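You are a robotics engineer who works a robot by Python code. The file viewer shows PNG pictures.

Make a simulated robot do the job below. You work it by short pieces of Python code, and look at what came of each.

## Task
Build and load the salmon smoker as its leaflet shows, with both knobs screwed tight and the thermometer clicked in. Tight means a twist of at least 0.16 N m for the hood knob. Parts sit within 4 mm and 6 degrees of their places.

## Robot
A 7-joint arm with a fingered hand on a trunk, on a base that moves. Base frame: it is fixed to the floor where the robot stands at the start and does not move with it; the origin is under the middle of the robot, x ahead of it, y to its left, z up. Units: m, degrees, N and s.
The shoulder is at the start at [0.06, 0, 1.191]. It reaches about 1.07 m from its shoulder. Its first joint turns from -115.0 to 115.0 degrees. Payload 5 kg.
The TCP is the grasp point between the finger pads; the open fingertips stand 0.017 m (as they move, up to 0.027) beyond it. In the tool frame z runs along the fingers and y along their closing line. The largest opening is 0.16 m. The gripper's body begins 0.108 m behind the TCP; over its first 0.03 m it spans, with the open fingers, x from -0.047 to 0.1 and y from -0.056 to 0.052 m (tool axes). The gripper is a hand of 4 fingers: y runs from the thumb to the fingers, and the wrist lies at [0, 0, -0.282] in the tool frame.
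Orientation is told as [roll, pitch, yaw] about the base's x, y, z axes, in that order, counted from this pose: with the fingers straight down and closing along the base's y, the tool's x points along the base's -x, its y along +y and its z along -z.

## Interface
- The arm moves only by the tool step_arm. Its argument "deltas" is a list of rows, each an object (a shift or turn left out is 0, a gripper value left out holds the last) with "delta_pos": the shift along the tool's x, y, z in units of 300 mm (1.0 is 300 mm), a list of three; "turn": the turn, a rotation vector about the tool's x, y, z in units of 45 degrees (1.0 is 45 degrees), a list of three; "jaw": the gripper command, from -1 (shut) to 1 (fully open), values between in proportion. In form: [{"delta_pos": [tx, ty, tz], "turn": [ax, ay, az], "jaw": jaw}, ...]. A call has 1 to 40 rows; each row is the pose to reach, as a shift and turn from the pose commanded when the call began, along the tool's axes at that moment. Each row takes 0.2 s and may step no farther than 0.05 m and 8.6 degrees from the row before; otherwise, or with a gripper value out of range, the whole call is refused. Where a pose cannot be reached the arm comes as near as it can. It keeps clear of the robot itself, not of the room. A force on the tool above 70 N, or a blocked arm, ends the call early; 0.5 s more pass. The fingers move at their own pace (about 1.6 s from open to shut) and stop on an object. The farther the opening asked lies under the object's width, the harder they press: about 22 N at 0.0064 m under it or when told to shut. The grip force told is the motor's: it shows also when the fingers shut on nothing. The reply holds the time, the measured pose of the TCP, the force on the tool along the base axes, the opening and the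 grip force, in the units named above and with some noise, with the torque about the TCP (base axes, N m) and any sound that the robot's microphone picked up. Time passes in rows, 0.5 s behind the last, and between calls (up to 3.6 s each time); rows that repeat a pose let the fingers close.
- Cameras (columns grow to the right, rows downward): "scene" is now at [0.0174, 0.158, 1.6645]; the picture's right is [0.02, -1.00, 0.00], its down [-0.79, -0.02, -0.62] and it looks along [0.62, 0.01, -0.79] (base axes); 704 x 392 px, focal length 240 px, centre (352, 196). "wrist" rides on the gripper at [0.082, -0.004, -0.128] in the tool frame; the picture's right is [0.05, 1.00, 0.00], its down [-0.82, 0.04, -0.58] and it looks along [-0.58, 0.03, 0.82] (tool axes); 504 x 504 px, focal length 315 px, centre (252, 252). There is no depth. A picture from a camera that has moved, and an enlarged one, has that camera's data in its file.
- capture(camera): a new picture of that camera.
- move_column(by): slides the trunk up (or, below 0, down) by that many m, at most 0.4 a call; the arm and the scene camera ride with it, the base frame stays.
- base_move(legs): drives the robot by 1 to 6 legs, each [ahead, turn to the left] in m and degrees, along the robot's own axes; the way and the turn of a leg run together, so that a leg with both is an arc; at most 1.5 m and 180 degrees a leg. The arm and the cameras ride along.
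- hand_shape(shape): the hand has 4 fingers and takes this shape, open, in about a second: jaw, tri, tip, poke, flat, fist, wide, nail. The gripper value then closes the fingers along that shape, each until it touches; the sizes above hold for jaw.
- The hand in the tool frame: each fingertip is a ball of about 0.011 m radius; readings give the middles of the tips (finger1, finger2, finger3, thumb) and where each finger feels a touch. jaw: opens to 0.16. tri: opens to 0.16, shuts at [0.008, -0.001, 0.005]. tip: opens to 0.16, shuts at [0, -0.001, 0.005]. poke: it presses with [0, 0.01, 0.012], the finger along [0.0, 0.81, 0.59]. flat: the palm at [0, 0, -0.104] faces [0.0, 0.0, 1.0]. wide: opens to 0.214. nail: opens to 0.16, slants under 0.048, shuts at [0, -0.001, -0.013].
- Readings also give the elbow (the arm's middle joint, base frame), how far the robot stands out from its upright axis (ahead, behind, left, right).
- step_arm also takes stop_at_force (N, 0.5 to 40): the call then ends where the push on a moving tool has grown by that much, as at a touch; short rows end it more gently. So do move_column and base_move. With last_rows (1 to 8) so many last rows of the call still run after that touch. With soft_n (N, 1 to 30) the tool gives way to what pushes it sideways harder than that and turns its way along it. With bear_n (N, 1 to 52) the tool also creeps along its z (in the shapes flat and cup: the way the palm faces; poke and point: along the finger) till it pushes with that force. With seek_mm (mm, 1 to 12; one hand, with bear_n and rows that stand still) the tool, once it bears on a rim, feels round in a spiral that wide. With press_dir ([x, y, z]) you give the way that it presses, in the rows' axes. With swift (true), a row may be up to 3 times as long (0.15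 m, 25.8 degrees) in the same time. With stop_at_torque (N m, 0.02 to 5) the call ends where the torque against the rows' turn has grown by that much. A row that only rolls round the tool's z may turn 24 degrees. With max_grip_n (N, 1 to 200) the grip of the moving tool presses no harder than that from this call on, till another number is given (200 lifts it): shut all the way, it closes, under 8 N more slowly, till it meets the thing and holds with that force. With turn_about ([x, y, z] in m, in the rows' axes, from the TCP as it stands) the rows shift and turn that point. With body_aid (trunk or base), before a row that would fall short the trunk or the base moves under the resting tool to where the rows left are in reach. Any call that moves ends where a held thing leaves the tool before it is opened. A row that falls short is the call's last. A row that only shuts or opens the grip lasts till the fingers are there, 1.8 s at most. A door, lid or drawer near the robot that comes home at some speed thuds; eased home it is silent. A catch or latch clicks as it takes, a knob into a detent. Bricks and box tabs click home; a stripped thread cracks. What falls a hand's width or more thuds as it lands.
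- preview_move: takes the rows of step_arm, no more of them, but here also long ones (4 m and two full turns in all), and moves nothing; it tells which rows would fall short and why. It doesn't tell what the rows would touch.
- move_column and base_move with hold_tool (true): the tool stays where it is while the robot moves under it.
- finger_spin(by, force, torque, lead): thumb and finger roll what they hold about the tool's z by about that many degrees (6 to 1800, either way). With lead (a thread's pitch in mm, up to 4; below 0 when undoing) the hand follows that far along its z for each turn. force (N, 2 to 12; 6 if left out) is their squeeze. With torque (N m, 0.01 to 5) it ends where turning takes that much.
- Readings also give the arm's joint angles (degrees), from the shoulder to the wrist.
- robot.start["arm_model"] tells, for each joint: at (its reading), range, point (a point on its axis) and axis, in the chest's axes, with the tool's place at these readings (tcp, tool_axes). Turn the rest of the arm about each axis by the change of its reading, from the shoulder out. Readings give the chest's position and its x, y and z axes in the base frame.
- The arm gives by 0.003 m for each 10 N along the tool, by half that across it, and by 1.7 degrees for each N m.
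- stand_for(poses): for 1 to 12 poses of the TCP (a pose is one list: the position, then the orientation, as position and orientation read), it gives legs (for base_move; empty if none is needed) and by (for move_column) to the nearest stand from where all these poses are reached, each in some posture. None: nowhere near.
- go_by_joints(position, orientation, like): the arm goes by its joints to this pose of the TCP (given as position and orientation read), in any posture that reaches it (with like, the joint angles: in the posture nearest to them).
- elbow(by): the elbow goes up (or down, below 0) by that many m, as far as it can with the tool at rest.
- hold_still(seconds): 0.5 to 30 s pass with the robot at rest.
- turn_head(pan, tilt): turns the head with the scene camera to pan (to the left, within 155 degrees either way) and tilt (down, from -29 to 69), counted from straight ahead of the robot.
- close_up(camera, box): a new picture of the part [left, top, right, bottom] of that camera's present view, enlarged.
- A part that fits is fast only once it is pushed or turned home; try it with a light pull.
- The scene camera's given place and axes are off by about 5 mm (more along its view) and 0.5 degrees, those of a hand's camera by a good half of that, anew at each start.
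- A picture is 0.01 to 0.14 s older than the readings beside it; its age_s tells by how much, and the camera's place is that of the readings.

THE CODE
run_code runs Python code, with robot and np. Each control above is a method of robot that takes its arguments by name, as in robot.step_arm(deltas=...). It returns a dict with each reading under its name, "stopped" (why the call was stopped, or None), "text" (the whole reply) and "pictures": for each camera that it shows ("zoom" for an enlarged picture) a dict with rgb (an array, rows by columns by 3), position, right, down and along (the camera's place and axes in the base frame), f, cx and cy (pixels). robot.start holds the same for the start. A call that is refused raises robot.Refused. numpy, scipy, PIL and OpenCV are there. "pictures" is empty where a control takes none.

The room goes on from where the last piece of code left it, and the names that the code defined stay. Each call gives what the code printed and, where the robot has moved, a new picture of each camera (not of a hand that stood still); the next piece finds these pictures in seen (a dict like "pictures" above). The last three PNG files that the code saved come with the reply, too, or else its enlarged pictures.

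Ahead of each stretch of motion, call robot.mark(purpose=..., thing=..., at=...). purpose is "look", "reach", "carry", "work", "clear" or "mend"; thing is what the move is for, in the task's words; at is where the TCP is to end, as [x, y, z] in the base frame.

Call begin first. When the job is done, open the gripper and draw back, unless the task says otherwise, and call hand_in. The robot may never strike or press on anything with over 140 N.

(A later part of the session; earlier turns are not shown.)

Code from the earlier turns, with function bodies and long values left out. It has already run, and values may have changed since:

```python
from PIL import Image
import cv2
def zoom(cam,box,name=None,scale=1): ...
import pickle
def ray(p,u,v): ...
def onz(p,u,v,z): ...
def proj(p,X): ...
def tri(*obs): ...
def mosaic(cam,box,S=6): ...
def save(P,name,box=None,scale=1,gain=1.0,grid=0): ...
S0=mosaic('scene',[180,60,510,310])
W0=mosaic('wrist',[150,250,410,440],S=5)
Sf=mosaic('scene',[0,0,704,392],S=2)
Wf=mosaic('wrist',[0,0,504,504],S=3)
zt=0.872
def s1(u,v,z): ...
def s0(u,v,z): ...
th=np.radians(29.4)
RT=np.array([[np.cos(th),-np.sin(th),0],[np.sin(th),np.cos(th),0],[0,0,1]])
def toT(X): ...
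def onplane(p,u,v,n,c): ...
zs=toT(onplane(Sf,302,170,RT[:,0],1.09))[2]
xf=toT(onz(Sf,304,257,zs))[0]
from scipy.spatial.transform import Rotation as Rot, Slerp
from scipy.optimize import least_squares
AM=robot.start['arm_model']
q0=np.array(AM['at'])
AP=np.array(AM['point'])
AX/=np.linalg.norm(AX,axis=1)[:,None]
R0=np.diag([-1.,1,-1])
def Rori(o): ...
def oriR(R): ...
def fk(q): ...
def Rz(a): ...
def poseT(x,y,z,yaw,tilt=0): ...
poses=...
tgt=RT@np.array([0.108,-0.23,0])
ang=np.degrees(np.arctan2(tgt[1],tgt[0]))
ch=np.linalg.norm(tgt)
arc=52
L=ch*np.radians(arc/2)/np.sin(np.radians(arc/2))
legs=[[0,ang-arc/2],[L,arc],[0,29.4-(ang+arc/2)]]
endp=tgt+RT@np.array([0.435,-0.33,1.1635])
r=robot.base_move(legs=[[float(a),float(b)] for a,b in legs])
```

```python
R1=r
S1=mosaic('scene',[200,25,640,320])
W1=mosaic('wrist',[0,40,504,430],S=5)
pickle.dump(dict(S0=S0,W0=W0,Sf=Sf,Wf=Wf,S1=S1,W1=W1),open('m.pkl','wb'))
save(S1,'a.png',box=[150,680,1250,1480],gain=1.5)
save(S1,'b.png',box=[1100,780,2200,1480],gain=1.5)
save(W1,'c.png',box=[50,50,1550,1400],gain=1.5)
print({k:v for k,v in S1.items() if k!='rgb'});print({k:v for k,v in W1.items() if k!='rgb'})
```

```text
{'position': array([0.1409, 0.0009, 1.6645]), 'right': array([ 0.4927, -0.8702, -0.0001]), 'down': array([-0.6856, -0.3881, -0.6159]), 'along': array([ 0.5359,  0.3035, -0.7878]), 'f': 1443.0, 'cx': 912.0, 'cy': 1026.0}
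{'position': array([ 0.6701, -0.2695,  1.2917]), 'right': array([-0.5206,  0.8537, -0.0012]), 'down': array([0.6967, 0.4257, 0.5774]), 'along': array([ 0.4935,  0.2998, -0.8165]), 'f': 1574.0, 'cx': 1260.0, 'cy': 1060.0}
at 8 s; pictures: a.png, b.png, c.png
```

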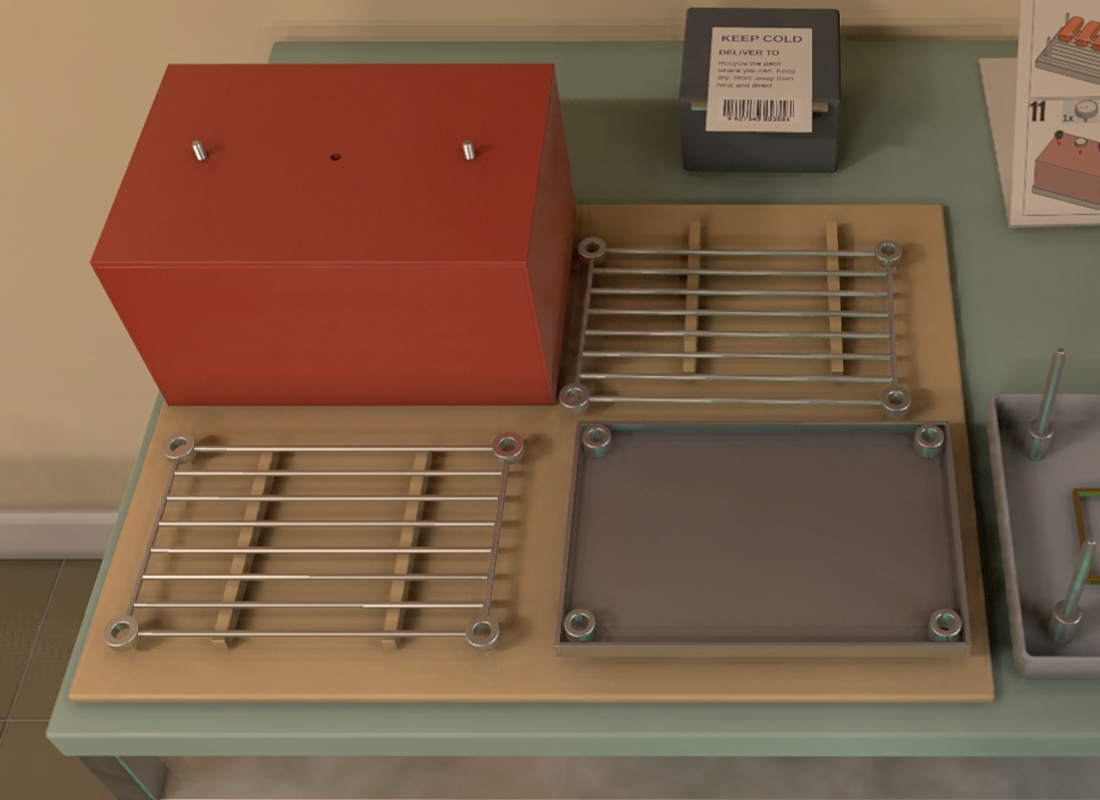

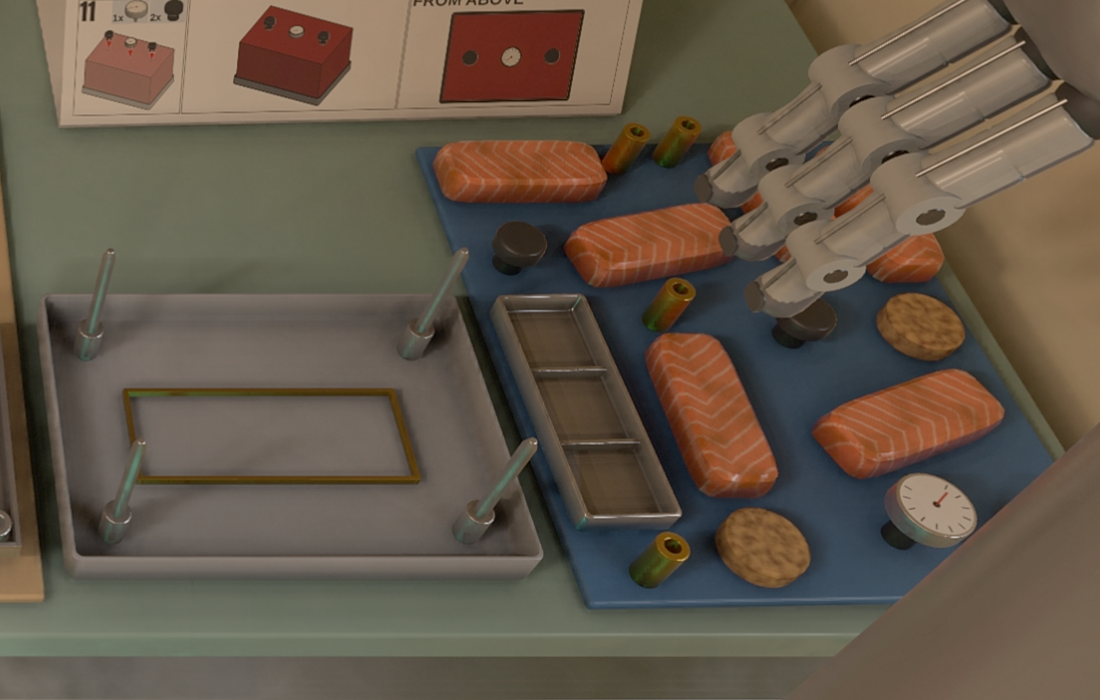

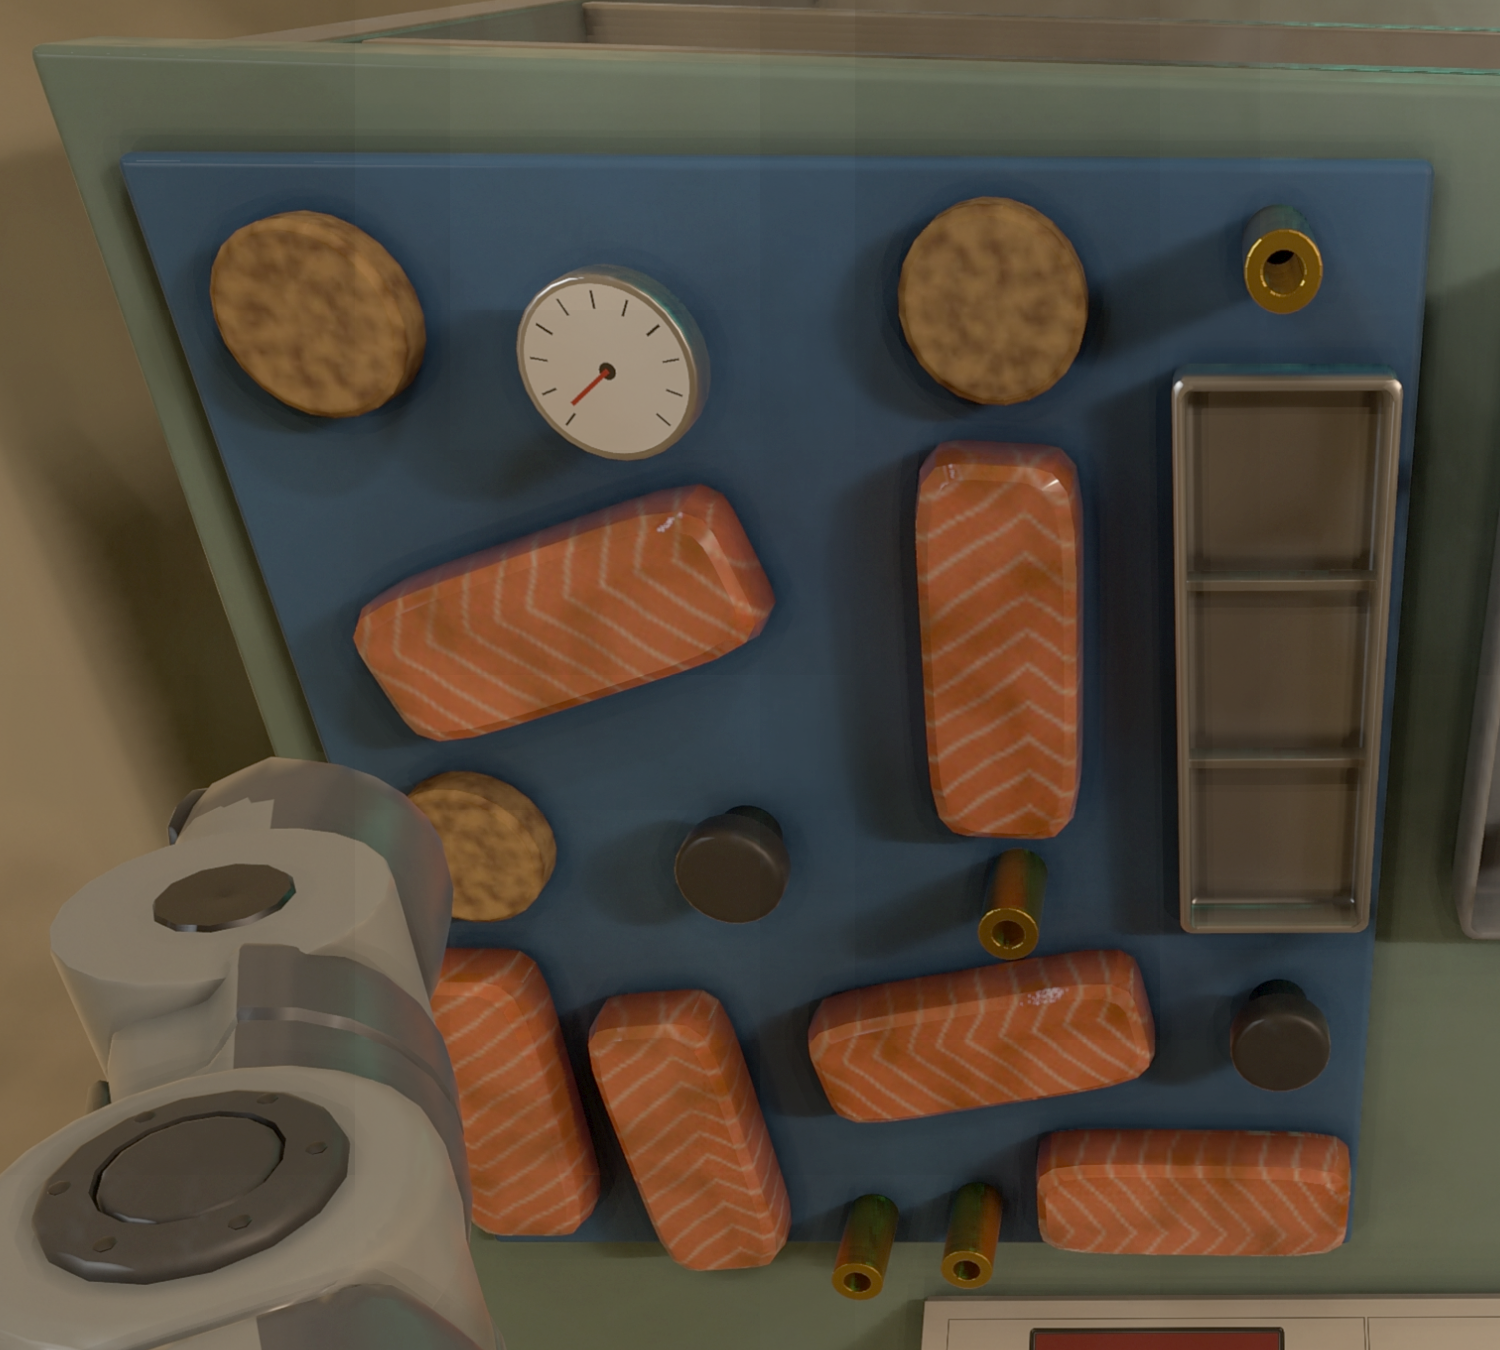

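```python
for i in range(4):
    rr=robot.close_up(camera='wrist',box=[200,200,300,300]);z=rr['pictures']['zoom'];print(z['position'],z['right'],z['along'],rr.get('position'),rr.get('orientation'))
for i in range(3):
    rr=robot.capture(camera='scene');z=rr['pictures']['scene'];print(z['position'],z['right'],z['along'],list(rr.keys()))
save(W1,'a.png',box=[1400,200,2520,1200],gain=1.5)
save(W1,'b.png',box=[850,1300,2100,1950],gain=1.5)
save(S1,'c.png',box=[1100,440,1850,950],gain=1.6,scale=2)
```

```text
[ 0.6701 -0.2695  1.2917] [-0.5206  0.8537 -0.0012] [ 0.4935  0.2998 -0.8165] None None
[ 0.6701 -0.2695  1.2917] [-0.5206  0.8537 -0.0012] [ 0.4935  0.2998 -0.8165] None None
[ 0.6701 -0.2695  1.2917] [-0.5206  0.8537 -0.0012] [ 0.4935  0.2998 -0.8165] None None
[ 0.6701 -0.2695  1.2917] [-0.5206  0.8537 -0.0012] [ 0.4935  0.2998 -0.8165] None None
[0.1409 0.0009 1.6645] [ 0.4927 -0.8702 -0.0001] [ 0.5359  0.3035 -0.7878] ['stopped', 'text', 'taken', 'pictures']
[0.1409 0.0009 1.6645] [ 0.4927 -0.8702 -0.0001] [ 0.5359  0.3035 -0.7878] ['stopped', 'text', 'taken', 'pictures']
[0.1409 0.0009 1.6645] [ 0.4927 -0.8702 -0.0001] [ 0.5359  0.3035 -0.7878] ['stopped', 'text', 'taken', 'pictures']
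at 8 s; pictures: a.png, b.png, c.png
```

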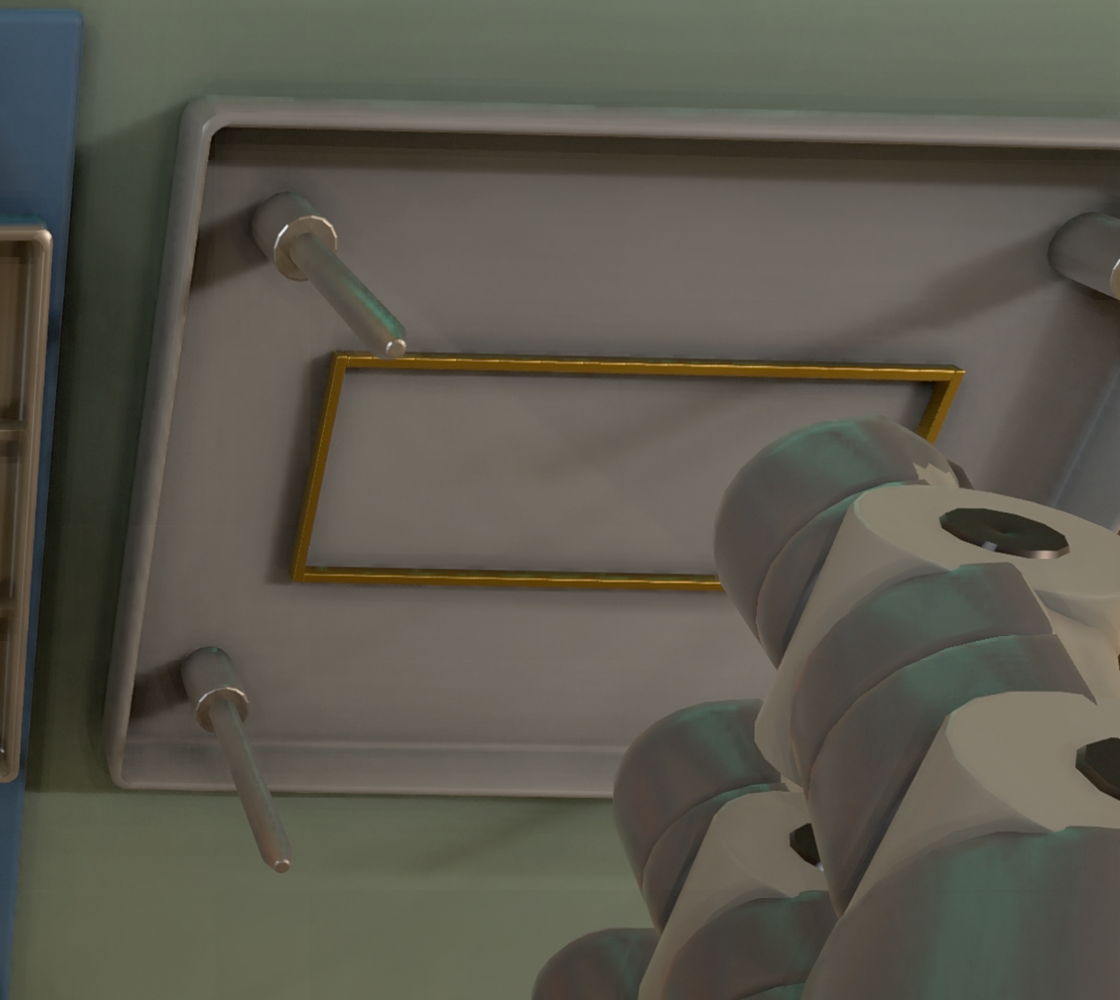

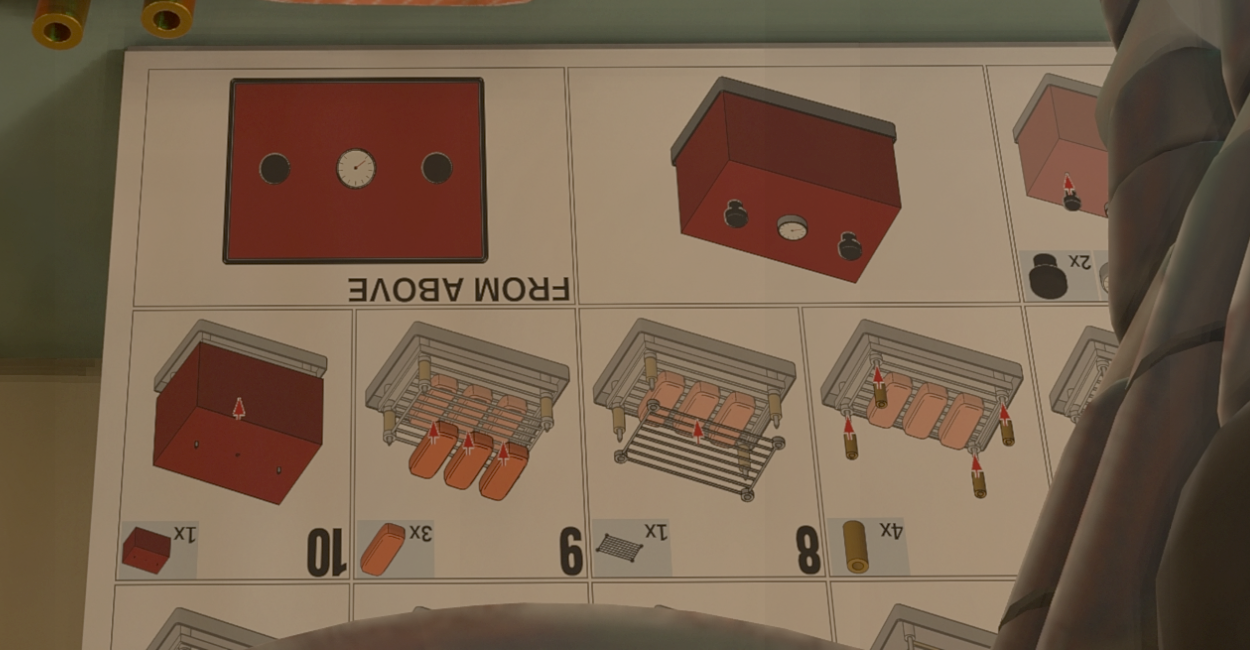

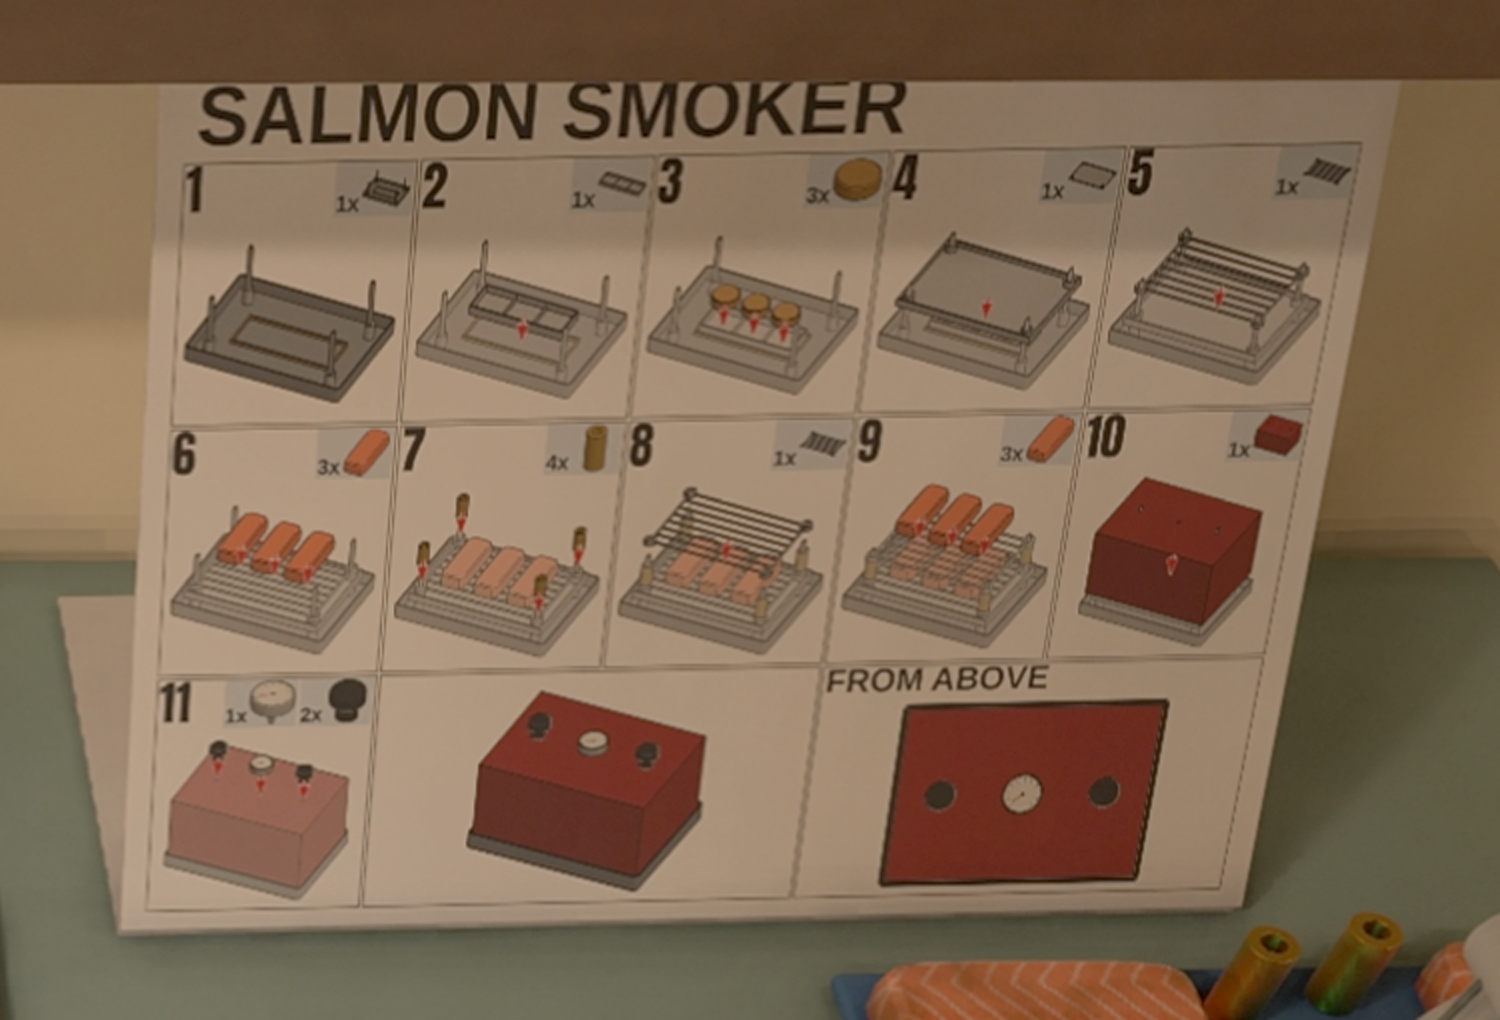

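```python
V={'S0':S0,'S1':S1,'W0':W0,'W1':W1}
OBS={}
def add(view,off,d,sig=1.5):
    for k,(u,v) in d.items(): OBS[(view,k)]=(u+off[0],v+off[1],sig)
add('S0',(1000,300),{'sp1':(613,422),'sp2':(521,237),'sp3':(431,134),'sp4':(463,117),'dial':(756,321),'pFR':(503,378),'pBR':(380,258),'pFL':(231,496),'pBL':(120,361),'fFR':(415,456),'fBR':(361,397),'fBL':(162,484),'lfO':(315,109)})
add('W0',(0,0),{'sp1':(778,236),'sp2':(776,582),'sp3':(843,756),'sp4':(770,783),'dial':(408,429),'pFR':(1141,346),'fFR':(1123,169),'fBR':(1169,292),'lfO':(1029,800)})
add('S1',(1100,780),{'sp1':(674,546),'sp2':(682,288),'sp3':(637,132),'sp4':(688,125),'dial':(937,504),'pFR':(532,441),'pBR':(464,251),'pFL':(141,441),'pBL':(110,251),'fFR':(421,483),'fBR':(397,388),'fBL':(122,388),'lfO':(511,57)})
add('W1',(50,50),{'sp1':(1283,271),'sp2':(1008,934),'sp3':(966,1269),'sp4':(858,1281),'dial':(607,371)})
add('W1',(1400,200),{'pFR':(396,348),'pBR':(283,865),'fFR':(335,352),'fFL':(965,370),'fBR':(293,581)})
add('W1',(850,1300),{'lfO':(356,168)})
add('S0',(80,520),{'hFL':(74,414),'hFR':(543,239),'hBR':(456,57),'hBL':(32,197),'hO':(282,217),'aFL':(276,768),'aFR':(648,597),'aBR':(573,430),'aBL':(229,573),'bFL':(611,361),'bFR':(903,247),'bBR':(823,127),'bBL':(550,226),'dFL':(738,546),'dFR':(1049,404),'dBR':(950,264),'dBL':(657,385)})
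add('S1',(150,680),{'hFL':(91,263),'hFR':(526,263),'hBR':(554,64),'hBL':(168,64),'hO':(336,157),'aFL':(121,631),'aFR':(482,631),'aBR':(508,444),'aBL':(179,445),'bFL':(574,397),'bFR':(896,398),'bBR':(888,250),'bBL':(592,247),'dFL':(579,622),'dFR':(945,623),'dBR':(929,436),'dBL':(596,435)})
def patches(items,name,h=20,s=4,cols=8,gain=1.5):
    tiles=[]
    for lab,P,u,v in items:
        M=np.array([[s,0,h*s-s*u+0.5*s-0.5],[0,s,h*s-s*v+0.5*s-0.5]])
        im=cv2.warpAffine(P['rgb'],M,(2*h*s,2*h*s),flags=cv2.INTER_CUBIC)
        im=np.clip(255*(im/255.)**(1/gain),0,255).astype(np.uint8)
        c=h*s
        for a,b in (((c-9,c),(c-3,c)),((c+3,c),(c+9,c)),((c,c-9),(c,c-3)),((c,c+3),(c,c+9))): cv2.line(im,a,b,(0,255,255),1)
        cv2.putText(im,lab,(2,12),0,0.4,(255,255,0),1);tiles.append(im)
    while len(tiles)%cols: tiles.append(tiles[0]*0)
    Image.fromarray(np.vstack([np.hstack(tiles[i:i+cols]) for i in range(0,len(tiles),cols)])).save(name)
it=[(f'{vw} {k}',V[vw],u,v) for (vw,k),(u,v,s) in OBS.items()]
patches(it[:46],'a.png');patches(it[46:],'b.png')
```

```text
at 8 s; pictures: a.png, b.png
```

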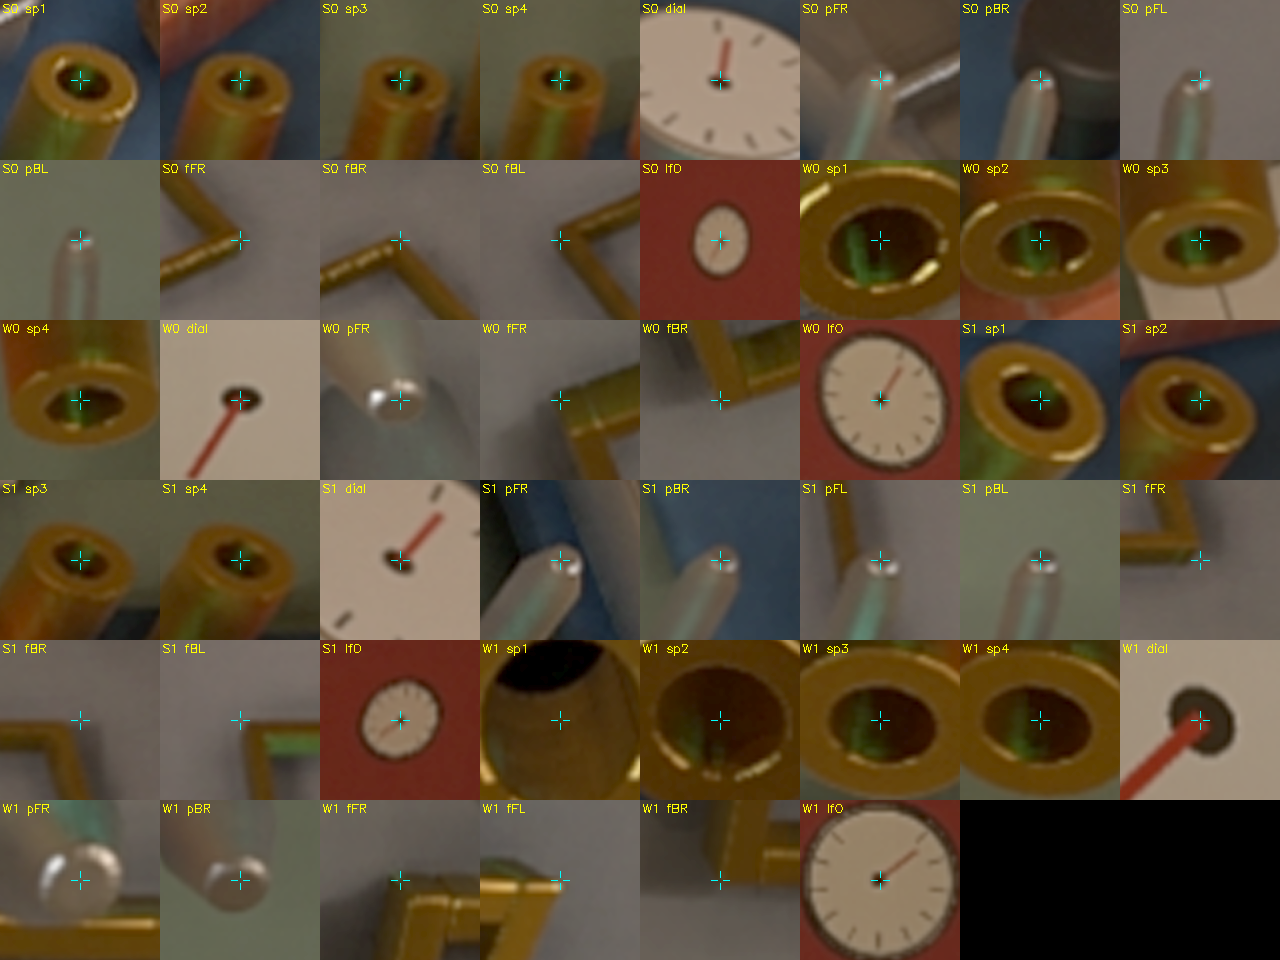

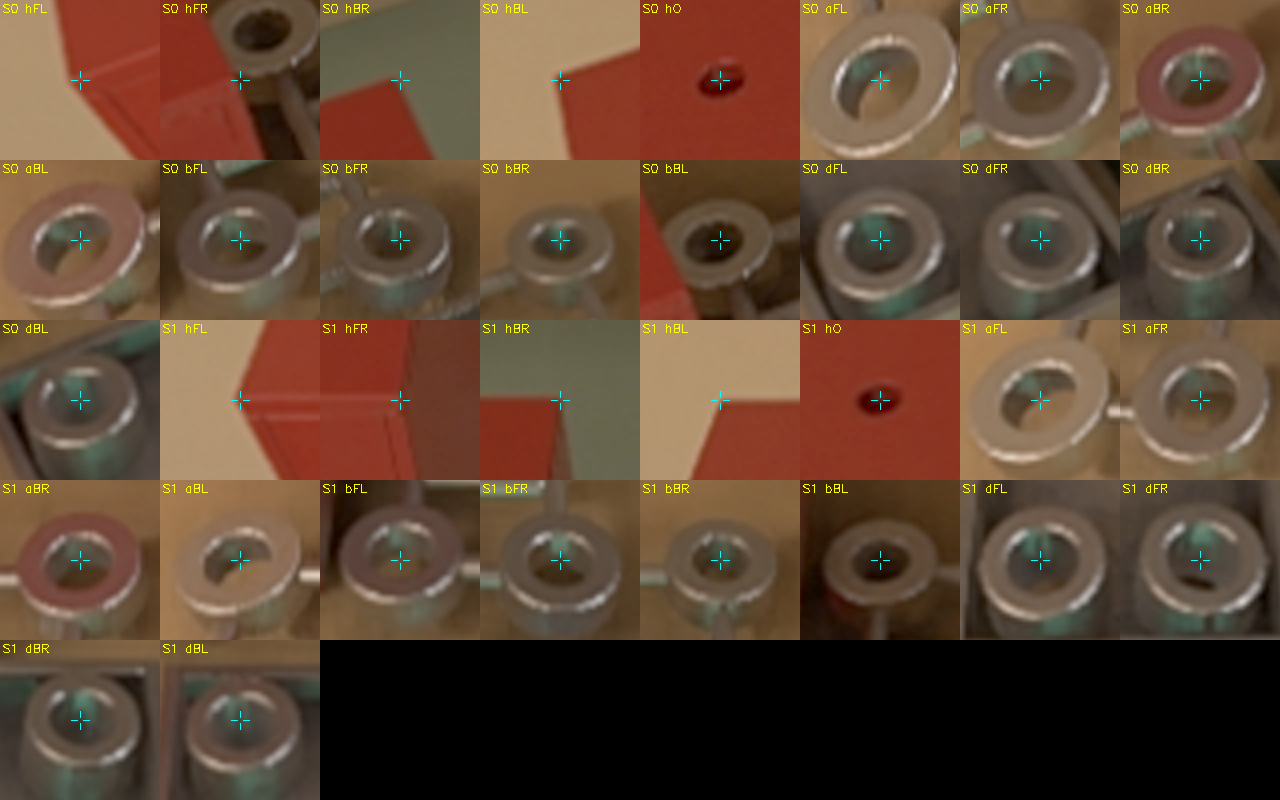

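```python
def adj(view,d):
    for k,(a,b) in d.items():
        u,v,s=OBS[(view,k)];OBS[(view,k)]=(u+a,v+b,s)
adj('S0',{'fFR':(.5,-.7),'fBR':(-.5,.3),'fBL':(-1,-.7),'hFL':(-2.7,.7),'hFR':(-2.7,1.5),'hBL':(-1,-1.2),'sp1':(.7,.2),'sp2':(.5,.7),'sp3':(.5,.5),'sp4':(.5,.5),'aFL':(-.5,1),'aBR':(0,-.5),'aBL':(-1.5,1.2),'bFL':(0,-.5),'bFR':(-1.2,0),'bBR':(.5,.7),'bBL':(-1,0),'dBR':(0,-.7),'pFL':(-.5,.5),'dial':(.3,.3),'lfO':(.3,.3)})
adj('W0',{'fFR':(2,8.7),'fBR':(-.5,1),'sp1':(1.2,1.2),'sp2':(.7,.7),'sp3':(1,1.2),'sp4':(1.2,1.5),'pFR':(-.7,0),'lfO':(.7,0),'dial':(.5,-.2)})
adj('S1',{'fFR':(0,-1.7),'fBR':(-2,.7),'fBL':(1,.5),'hFL':(-1,.5),'hFR':(1,0),'hBR':(.5,-.5),'sp1':(-1,.2),'sp2':(-.7,.7),'aBL':(-.7,0),'bFL':(0,-1.2),'dFL':(1,0),'dBR':(.7,0),'dBL':(.7,.5),'pFR':(1,0),'pBR':(.7,0),'pFL':(.7,.5),'pBL':(.7,.3)})
adj('W1',{'fFR':(1,4),'fFL':(.5,1),'fBR':(-1,-.5),'sp3':(.7,1),'sp4':(-.7,.7),'pFR':(0,1),'pBR':(-.7,1),'sp2':(.5,.2),'dial':(.7,0)})
def corr(P,m):
    # m: 6-vector mount error in camera frame (mm, deg)
    C=np.array([P['right'],P['down'],P['along']]).T
    U,_,Vt=np.linalg.svd(C);C=U@Vt
    C2=C@Rot.from_rotvec(np.radians(m[3:6])).as_matrix()
    Q=dict(P);Q['position']=np.array(P['position'])+C@m[:3]*1e-3;Q['right'],Q['down'],Q['along']=C2.T
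    return Q
groups=[['sp1','sp2','sp3','sp4'],['pFR','pBR','pFL','pBL'],['fFR','fBR','fBL','fFL'],['hFL','hFR','hBR','hBL','hO'],['aFL','aFR','aBR','aBL','bFL','bFR','bBR','bBL'],['dFL','dFR','dBR','dBL']]
rects=['p','a','b','d','h','f']
PT={}
MS=np.zeros(6);MW=np.zeros(6)
def BA(verbose=True,posesig=(0.2,0.02),extra=None):
    global MS,MW,PT,PV
    names=sorted({k for _,k in OBS});views=sorted({v for v,_ in OBS})
    x0=[MS,MW]+[np.zeros(6)]*len(views)
    for k in names:
        if k not in PT:
            ob=[(V[v],*OBS[(v,k)][:2]) for v in views if (v,k) in OBS]
            PT[k]=tri(*ob)[0] if len(ob)>1 else onz(*ob[0],0.9)
        x0.append(PT[k]*1e3)
    x0=np.concatenate(x0);nv=len(views)
    def un(x):
        cams={v:corr(corr(V[v],x[12+6*i:18+6*i]),x[:6] if v[0]=='S' else x[6:12]) for i,v in enumerate(views)}
        return cams,{k:x[12+6*nv+3*i:15+6*nv+3*i]*1e-3 for i,k in enumerate(names)}
    def f(x):
        cams,pt=un(x);res=[]
        for (v,k),(u,w,s) in OBS.items(): res+=list((proj(cams[v],pt[k])-(u,w))/s*1.5)
        res+=list(x[:6]/[4,4,7,.5,.5,.5])+list(x[6:12]/[2.5,2.5,4,.3,.3,.3])
        for i in range(nv): res+=list(x[12+6*i:18+6*i]/([posesig[0]]*3+[posesig[1]]*3))
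        for g in groups:
            z=np.array([pt[k][2] for k in g if k in pt]);res+=list((z-z.mean())/0.0001)
        dims=[]
        for c in rects:
            FL,FR,BR,BL=[pt[c+k][:2] for k in('FL','FR','BR','BL')]
            res+=list((FL+BR-FR-BL)/0.0001)+[(np.linalg.norm(FL-BR)-np.linalg.norm(FR-BL))/0.0001]
            if c in 'pabd': dims.append([np.linalg.norm(FL-FR),np.linalg.norm(FL-BL)])
        dims=np.array(dims);res+=list(((dims-dims.mean(0))/0.0001).ravel())
        if extra: res+=list(extra(pt,x[:6],x[6:12]))
        return np.array(res)
    s=least_squares(f,x0,loss='soft_l1',f_scale=2)
    cams,pt=un(s.x);MS=s.x[:6];MW=s.x[6:12];PT.update(pt);PV=cams
    cov=np.linalg.pinv(s.jac.T@s.jac);sd=np.sqrt(np.diag(cov))
    if verbose:
        print('cost',s.cost,'MS',MS,sd[:6],'\nMW',MW,sd[6:12])
        for v in views:
            e=np.array([proj(cams[v],pt[k])-OBS[(v,k)][:2] for k in names if (v,k) in OBS]);print(v,len(e),'rms',np.sqrt((e**2).mean()).round(2),'max',abs(e).max().round(2),end='; ')
        print()
    return {k:sd[12+6*nv+3*i:15+6*nv+3*i] for i,k in enumerate(names)}
sd=BA()
for k in PT: print(k,toT(PT[k]),sd[k].round(1))
```

```text
cost 18.634775021469046 MS [-1.5943  1.8672 17.9062  0.7138 -0.6294 -0.3411] [1.7827 2.3043 4.1896 0.0739 0.1418 0.1745] 
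MW [-1.0042 -0.2996 -7.2759 -0.0757  0.1937  0.0635] [2.5163 2.1091 3.96   0.0809 0.1561 0.1813]
S0 30 rms 0.45 max 1.4; S1 30 rms 0.41 max 1.19; W0 9 rms 0.34 max 1.03; W1 11 rms 0.24 max 0.52; 
aBL [0.6579 0.3193 0.8881] [1.5 1.7 4.2]
aBR [0.6605 0.1075 0.8881] [1.2 1.2 4.2]
aFL [0.5258 0.3177 0.8881] [1.4 1.5 4.2]
aFR [0.5284 0.1059 0.8881] [1.1 1.  4.2]
bBL [0.8326 0.0681 0.8881] [1.8 1.7 4.2]
bBR [ 0.8319 -0.1437  0.8881] [2.1 1.7 4.2]
bFL [0.7004 0.0685 0.8881] [1.4 1.3 4.2]
bFR [ 0.6998 -0.1433  0.8881] [1.7 1.4 4.2]
dBL [0.6619 0.0493 0.897 ] [1.3 1.1 4.2]
dBR [ 0.6639 -0.1626  0.897 ] [1.6 1.4 4.2]
dFL [0.5298 0.048  0.897 ] [1.1 0.9 4.2]
dFR [ 0.5318 -0.1638  0.897 ] [1.4 1.2 4.2]
dial [ 0.5436 -0.7024  0.9083] [2.9 3.2 4.1]
fBL [ 0.6426 -0.2555  0.8691] [1.6 1.6 4.1]
fBR [ 0.6447 -0.4288  0.8691] [2.2 2.2 4.1]
fFL [ 0.5763 -0.2563  0.8691] [1.5 1.6 4.1]
fFR [ 0.5784 -0.4296  0.8691] [2.1 2.2 4.1]
hBL [0.8837 0.3462 1.0117] [2.4 2.6 4.2]
hBR [0.8861 0.0861 1.0117] [2.4 2.  4.2]
hFL [0.7037 0.3446 1.0117] [1.8 2.1 4.2]
hFR [0.706  0.0845 1.0117] [1.7 1.4 4.2]
hO [0.7954 0.2156 1.0117] [2.  2.  4.2]
lfO [ 0.9136 -0.5677  0.9045] [3.4 3.  4.1]
pBL [ 0.6752 -0.2359  0.9697] [1.6 1.5 3.9]
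pBR [ 0.6776 -0.4478  0.9697] [2.2 2.3 3.9]
pFL [ 0.5431 -0.2374  0.9697] [1.4 1.4 3.9]
pFR [ 0.5455 -0.4493  0.9697] [2.  2.2 3.9]
sp1 [ 0.5172 -0.5447  0.9041] [2.3 2.6 4. ]
sp2 [ 0.7003 -0.6148  0.9041] [2.9 2.9 4. ]
sp3 [ 0.8391 -0.6344  0.9041] [3.3 3.1 4. ]
sp4 [ 0.846  -0.6728  0.9041] [3.5 3.3 4. ]
at 8 s; pictures: none, as the robot has not moved
```

```python
d=(PT['pBL']-PT['pFL'])+(PT['pBR']-PT['pFR']);d2=(PT['pFL']-PT['pFR'])+(PT['pBL']-PT['pBR'])
TH=np.degrees(np.arctan2(d2[1],d2[0]))-90;print(TH,np.degrees(np.arctan2(d[1],d[0])))
RT=Rz(TH)
def frT(X): return np.asarray(X,float)@RT.T
def ortho(P,z,xr,yr,res=0.0003,name=None,gain=1.5,grid=0.02):
    xs=np.arange(xr[1],xr[0],-res)-res/2;ys=np.arange(yr[1],yr[0],-res)-res/2
    Y,X=np.meshgrid(ys,xs)
    uv=proj(P,frT(np.stack([X,Y,np.full_like(X,z)],-1)))-0.5
    im=cv2.remap(P['rgb'],uv[...,0].astype(np.float32),uv[...,1].astype(np.float32),cv2.INTER_CUBIC)
    if name:
        o=np.clip(255*(im/255.)**(1/gain),0,255).astype(np.uint8)
        for x in np.arange(np.ceil(xr[0]/grid)*grid,xr[1],grid):
            v=int(round((xr[1]-x)/res));cv2.putText(o,'%.3f'%x,(0,v+4),0,0.35,(255,255,0),1)
            for y in np.arange(np.ceil(yr[0]/grid)*grid,yr[1],grid):
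                u=int(round((yr[1]-y)/res));cv2.circle(o,(u,v),1,(0,255,255),-1)
        for y in np.arange(np.ceil(yr[0]/grid)*grid,yr[1],grid):
            cv2.putText(o,'%.3f'%y,(int((yr[1]-y)/res)-18,10),0,0.35,(255,255,0),1)
        Image.fromarray(o).save(name)
    return im
# extra points for heights
ex={'matFL':{'S0':(1576,792),'S1':(1689,1386),'W0':(842,88),'W1':(1483,213)},
'matFR':{'S0':(1886,637),'W0':(105,381),'W1':(173,209)},
'matBL':{'S0':(1277,510),'S1':(1516,928)},
'tFL':{'S0':(1541,732),'S1':(1686,1298),'W0':(881,222),'W1':(1450,428)},
'tFR':{'S0':(1602,700),'S1':(1781,1297),'W0':(739,277),'W1':(1224,426)},
'tBL':{'S0':(1398,596),'S1':(1596,1076),'W0':(1025,480),'W1':(1417,981)},
'tBR':{'S0':(1456,571),'S1':(1684,1075),'W0':(899,521),'W1':(1232,981)},
'puck1':{'S0':(1664,696),'S1':(1866,1322),'W0':(606,285),'W1':(1041,356)},
'knob1':{'S0':(1608,523),'W0':(583,600),'W1':(780,925)},
'knob2':{'S0':(1394,545),'S1':(1623,1019),'W0':(1001,570),'W1':(1331,1098)},
'panFR':{'S0':(1531,771),'S1':(1643,1338),'W0':(954,139),'W1':(1606,318)},
}
for k,o in ex.items():
    X,e=tri(*[(PV[v],*uv) for v,uv in o.items()]);print(k,toT(X),e)
for k in ['pFL','pFR','pBR','pBL','fFL','fBR','sp1','sp2','sp3','sp4','dial','hFL','hBR']: print(k,toT(PT[k]))
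ortho(PV['W1'],0.885,(0.47,0.88),(-0.85,-0.45),res=0.0003,name='a.png')
ortho(PV['S0'],0.885,(0.47,0.88),(-0.85,-0.45),res=0.0004,name='b.png')
```

```text
30.05125008969634 30.052497445059974
matFL [ 0.4926 -0.5136  0.8663] [0.002, 0.0009, 0.0015, 0.0001]
matFR [ 0.5001 -0.8324  0.864 ] [0.0008, 0.0006, 0.0004]
matBL [ 0.8512 -0.5063  0.8652] [0.0008, 0.0008]
tFL [ 0.5398 -0.5191  0.8834] [0.0014, 0.0005, 0.001, 0.0012]
tFR [ 0.5402 -0.5749  0.8856] [0.0017, 0.0008, 0.0003, 0.0014]
tBL [ 0.7022 -0.5143  0.8845] [0.0002, 0.0003, 0.0006, 0.0004]
tBR [ 0.7022 -0.5705  0.886 ] [0.0002, 0.0007, 0.0014, 0.0009]
puck1 [ 0.5251 -0.6206  0.8821] [0.0005, 0.0006, 0.0005, 0.0007]
knob1 [ 0.6821 -0.7056  0.8934] [0.001, 0.0003, 0.0007]
knob2 [ 0.7419 -0.5393  0.8945] [0.0009, 0.0008, 0.0003, 0.001]
panFR [ 0.5124 -0.4844  0.8869] [0.001, 0.0, 0.0005, 0.0007]
pFL [ 0.5404 -0.2436  0.9697]
pFR [ 0.5404 -0.4555  0.9697]
pBR [ 0.6725 -0.4555  0.9697]
pBL [ 0.6725 -0.2436  0.9697]
fFL [ 0.5734 -0.2629  0.8691]
fBR [ 0.6397 -0.4361  0.8691]
sp1 [ 0.511  -0.5506  0.9041]
sp2 [ 0.6933 -0.6227  0.9041]
sp3 [ 0.8318 -0.6439  0.9041]
sp4 [ 0.8383 -0.6824  0.9041]
dial [ 0.5355 -0.7085  0.9083]
hFL [0.7075 0.3365 1.0117]
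hBR [0.887  0.076  1.0117]
at 8 s; pictures: a.png, b.png
```

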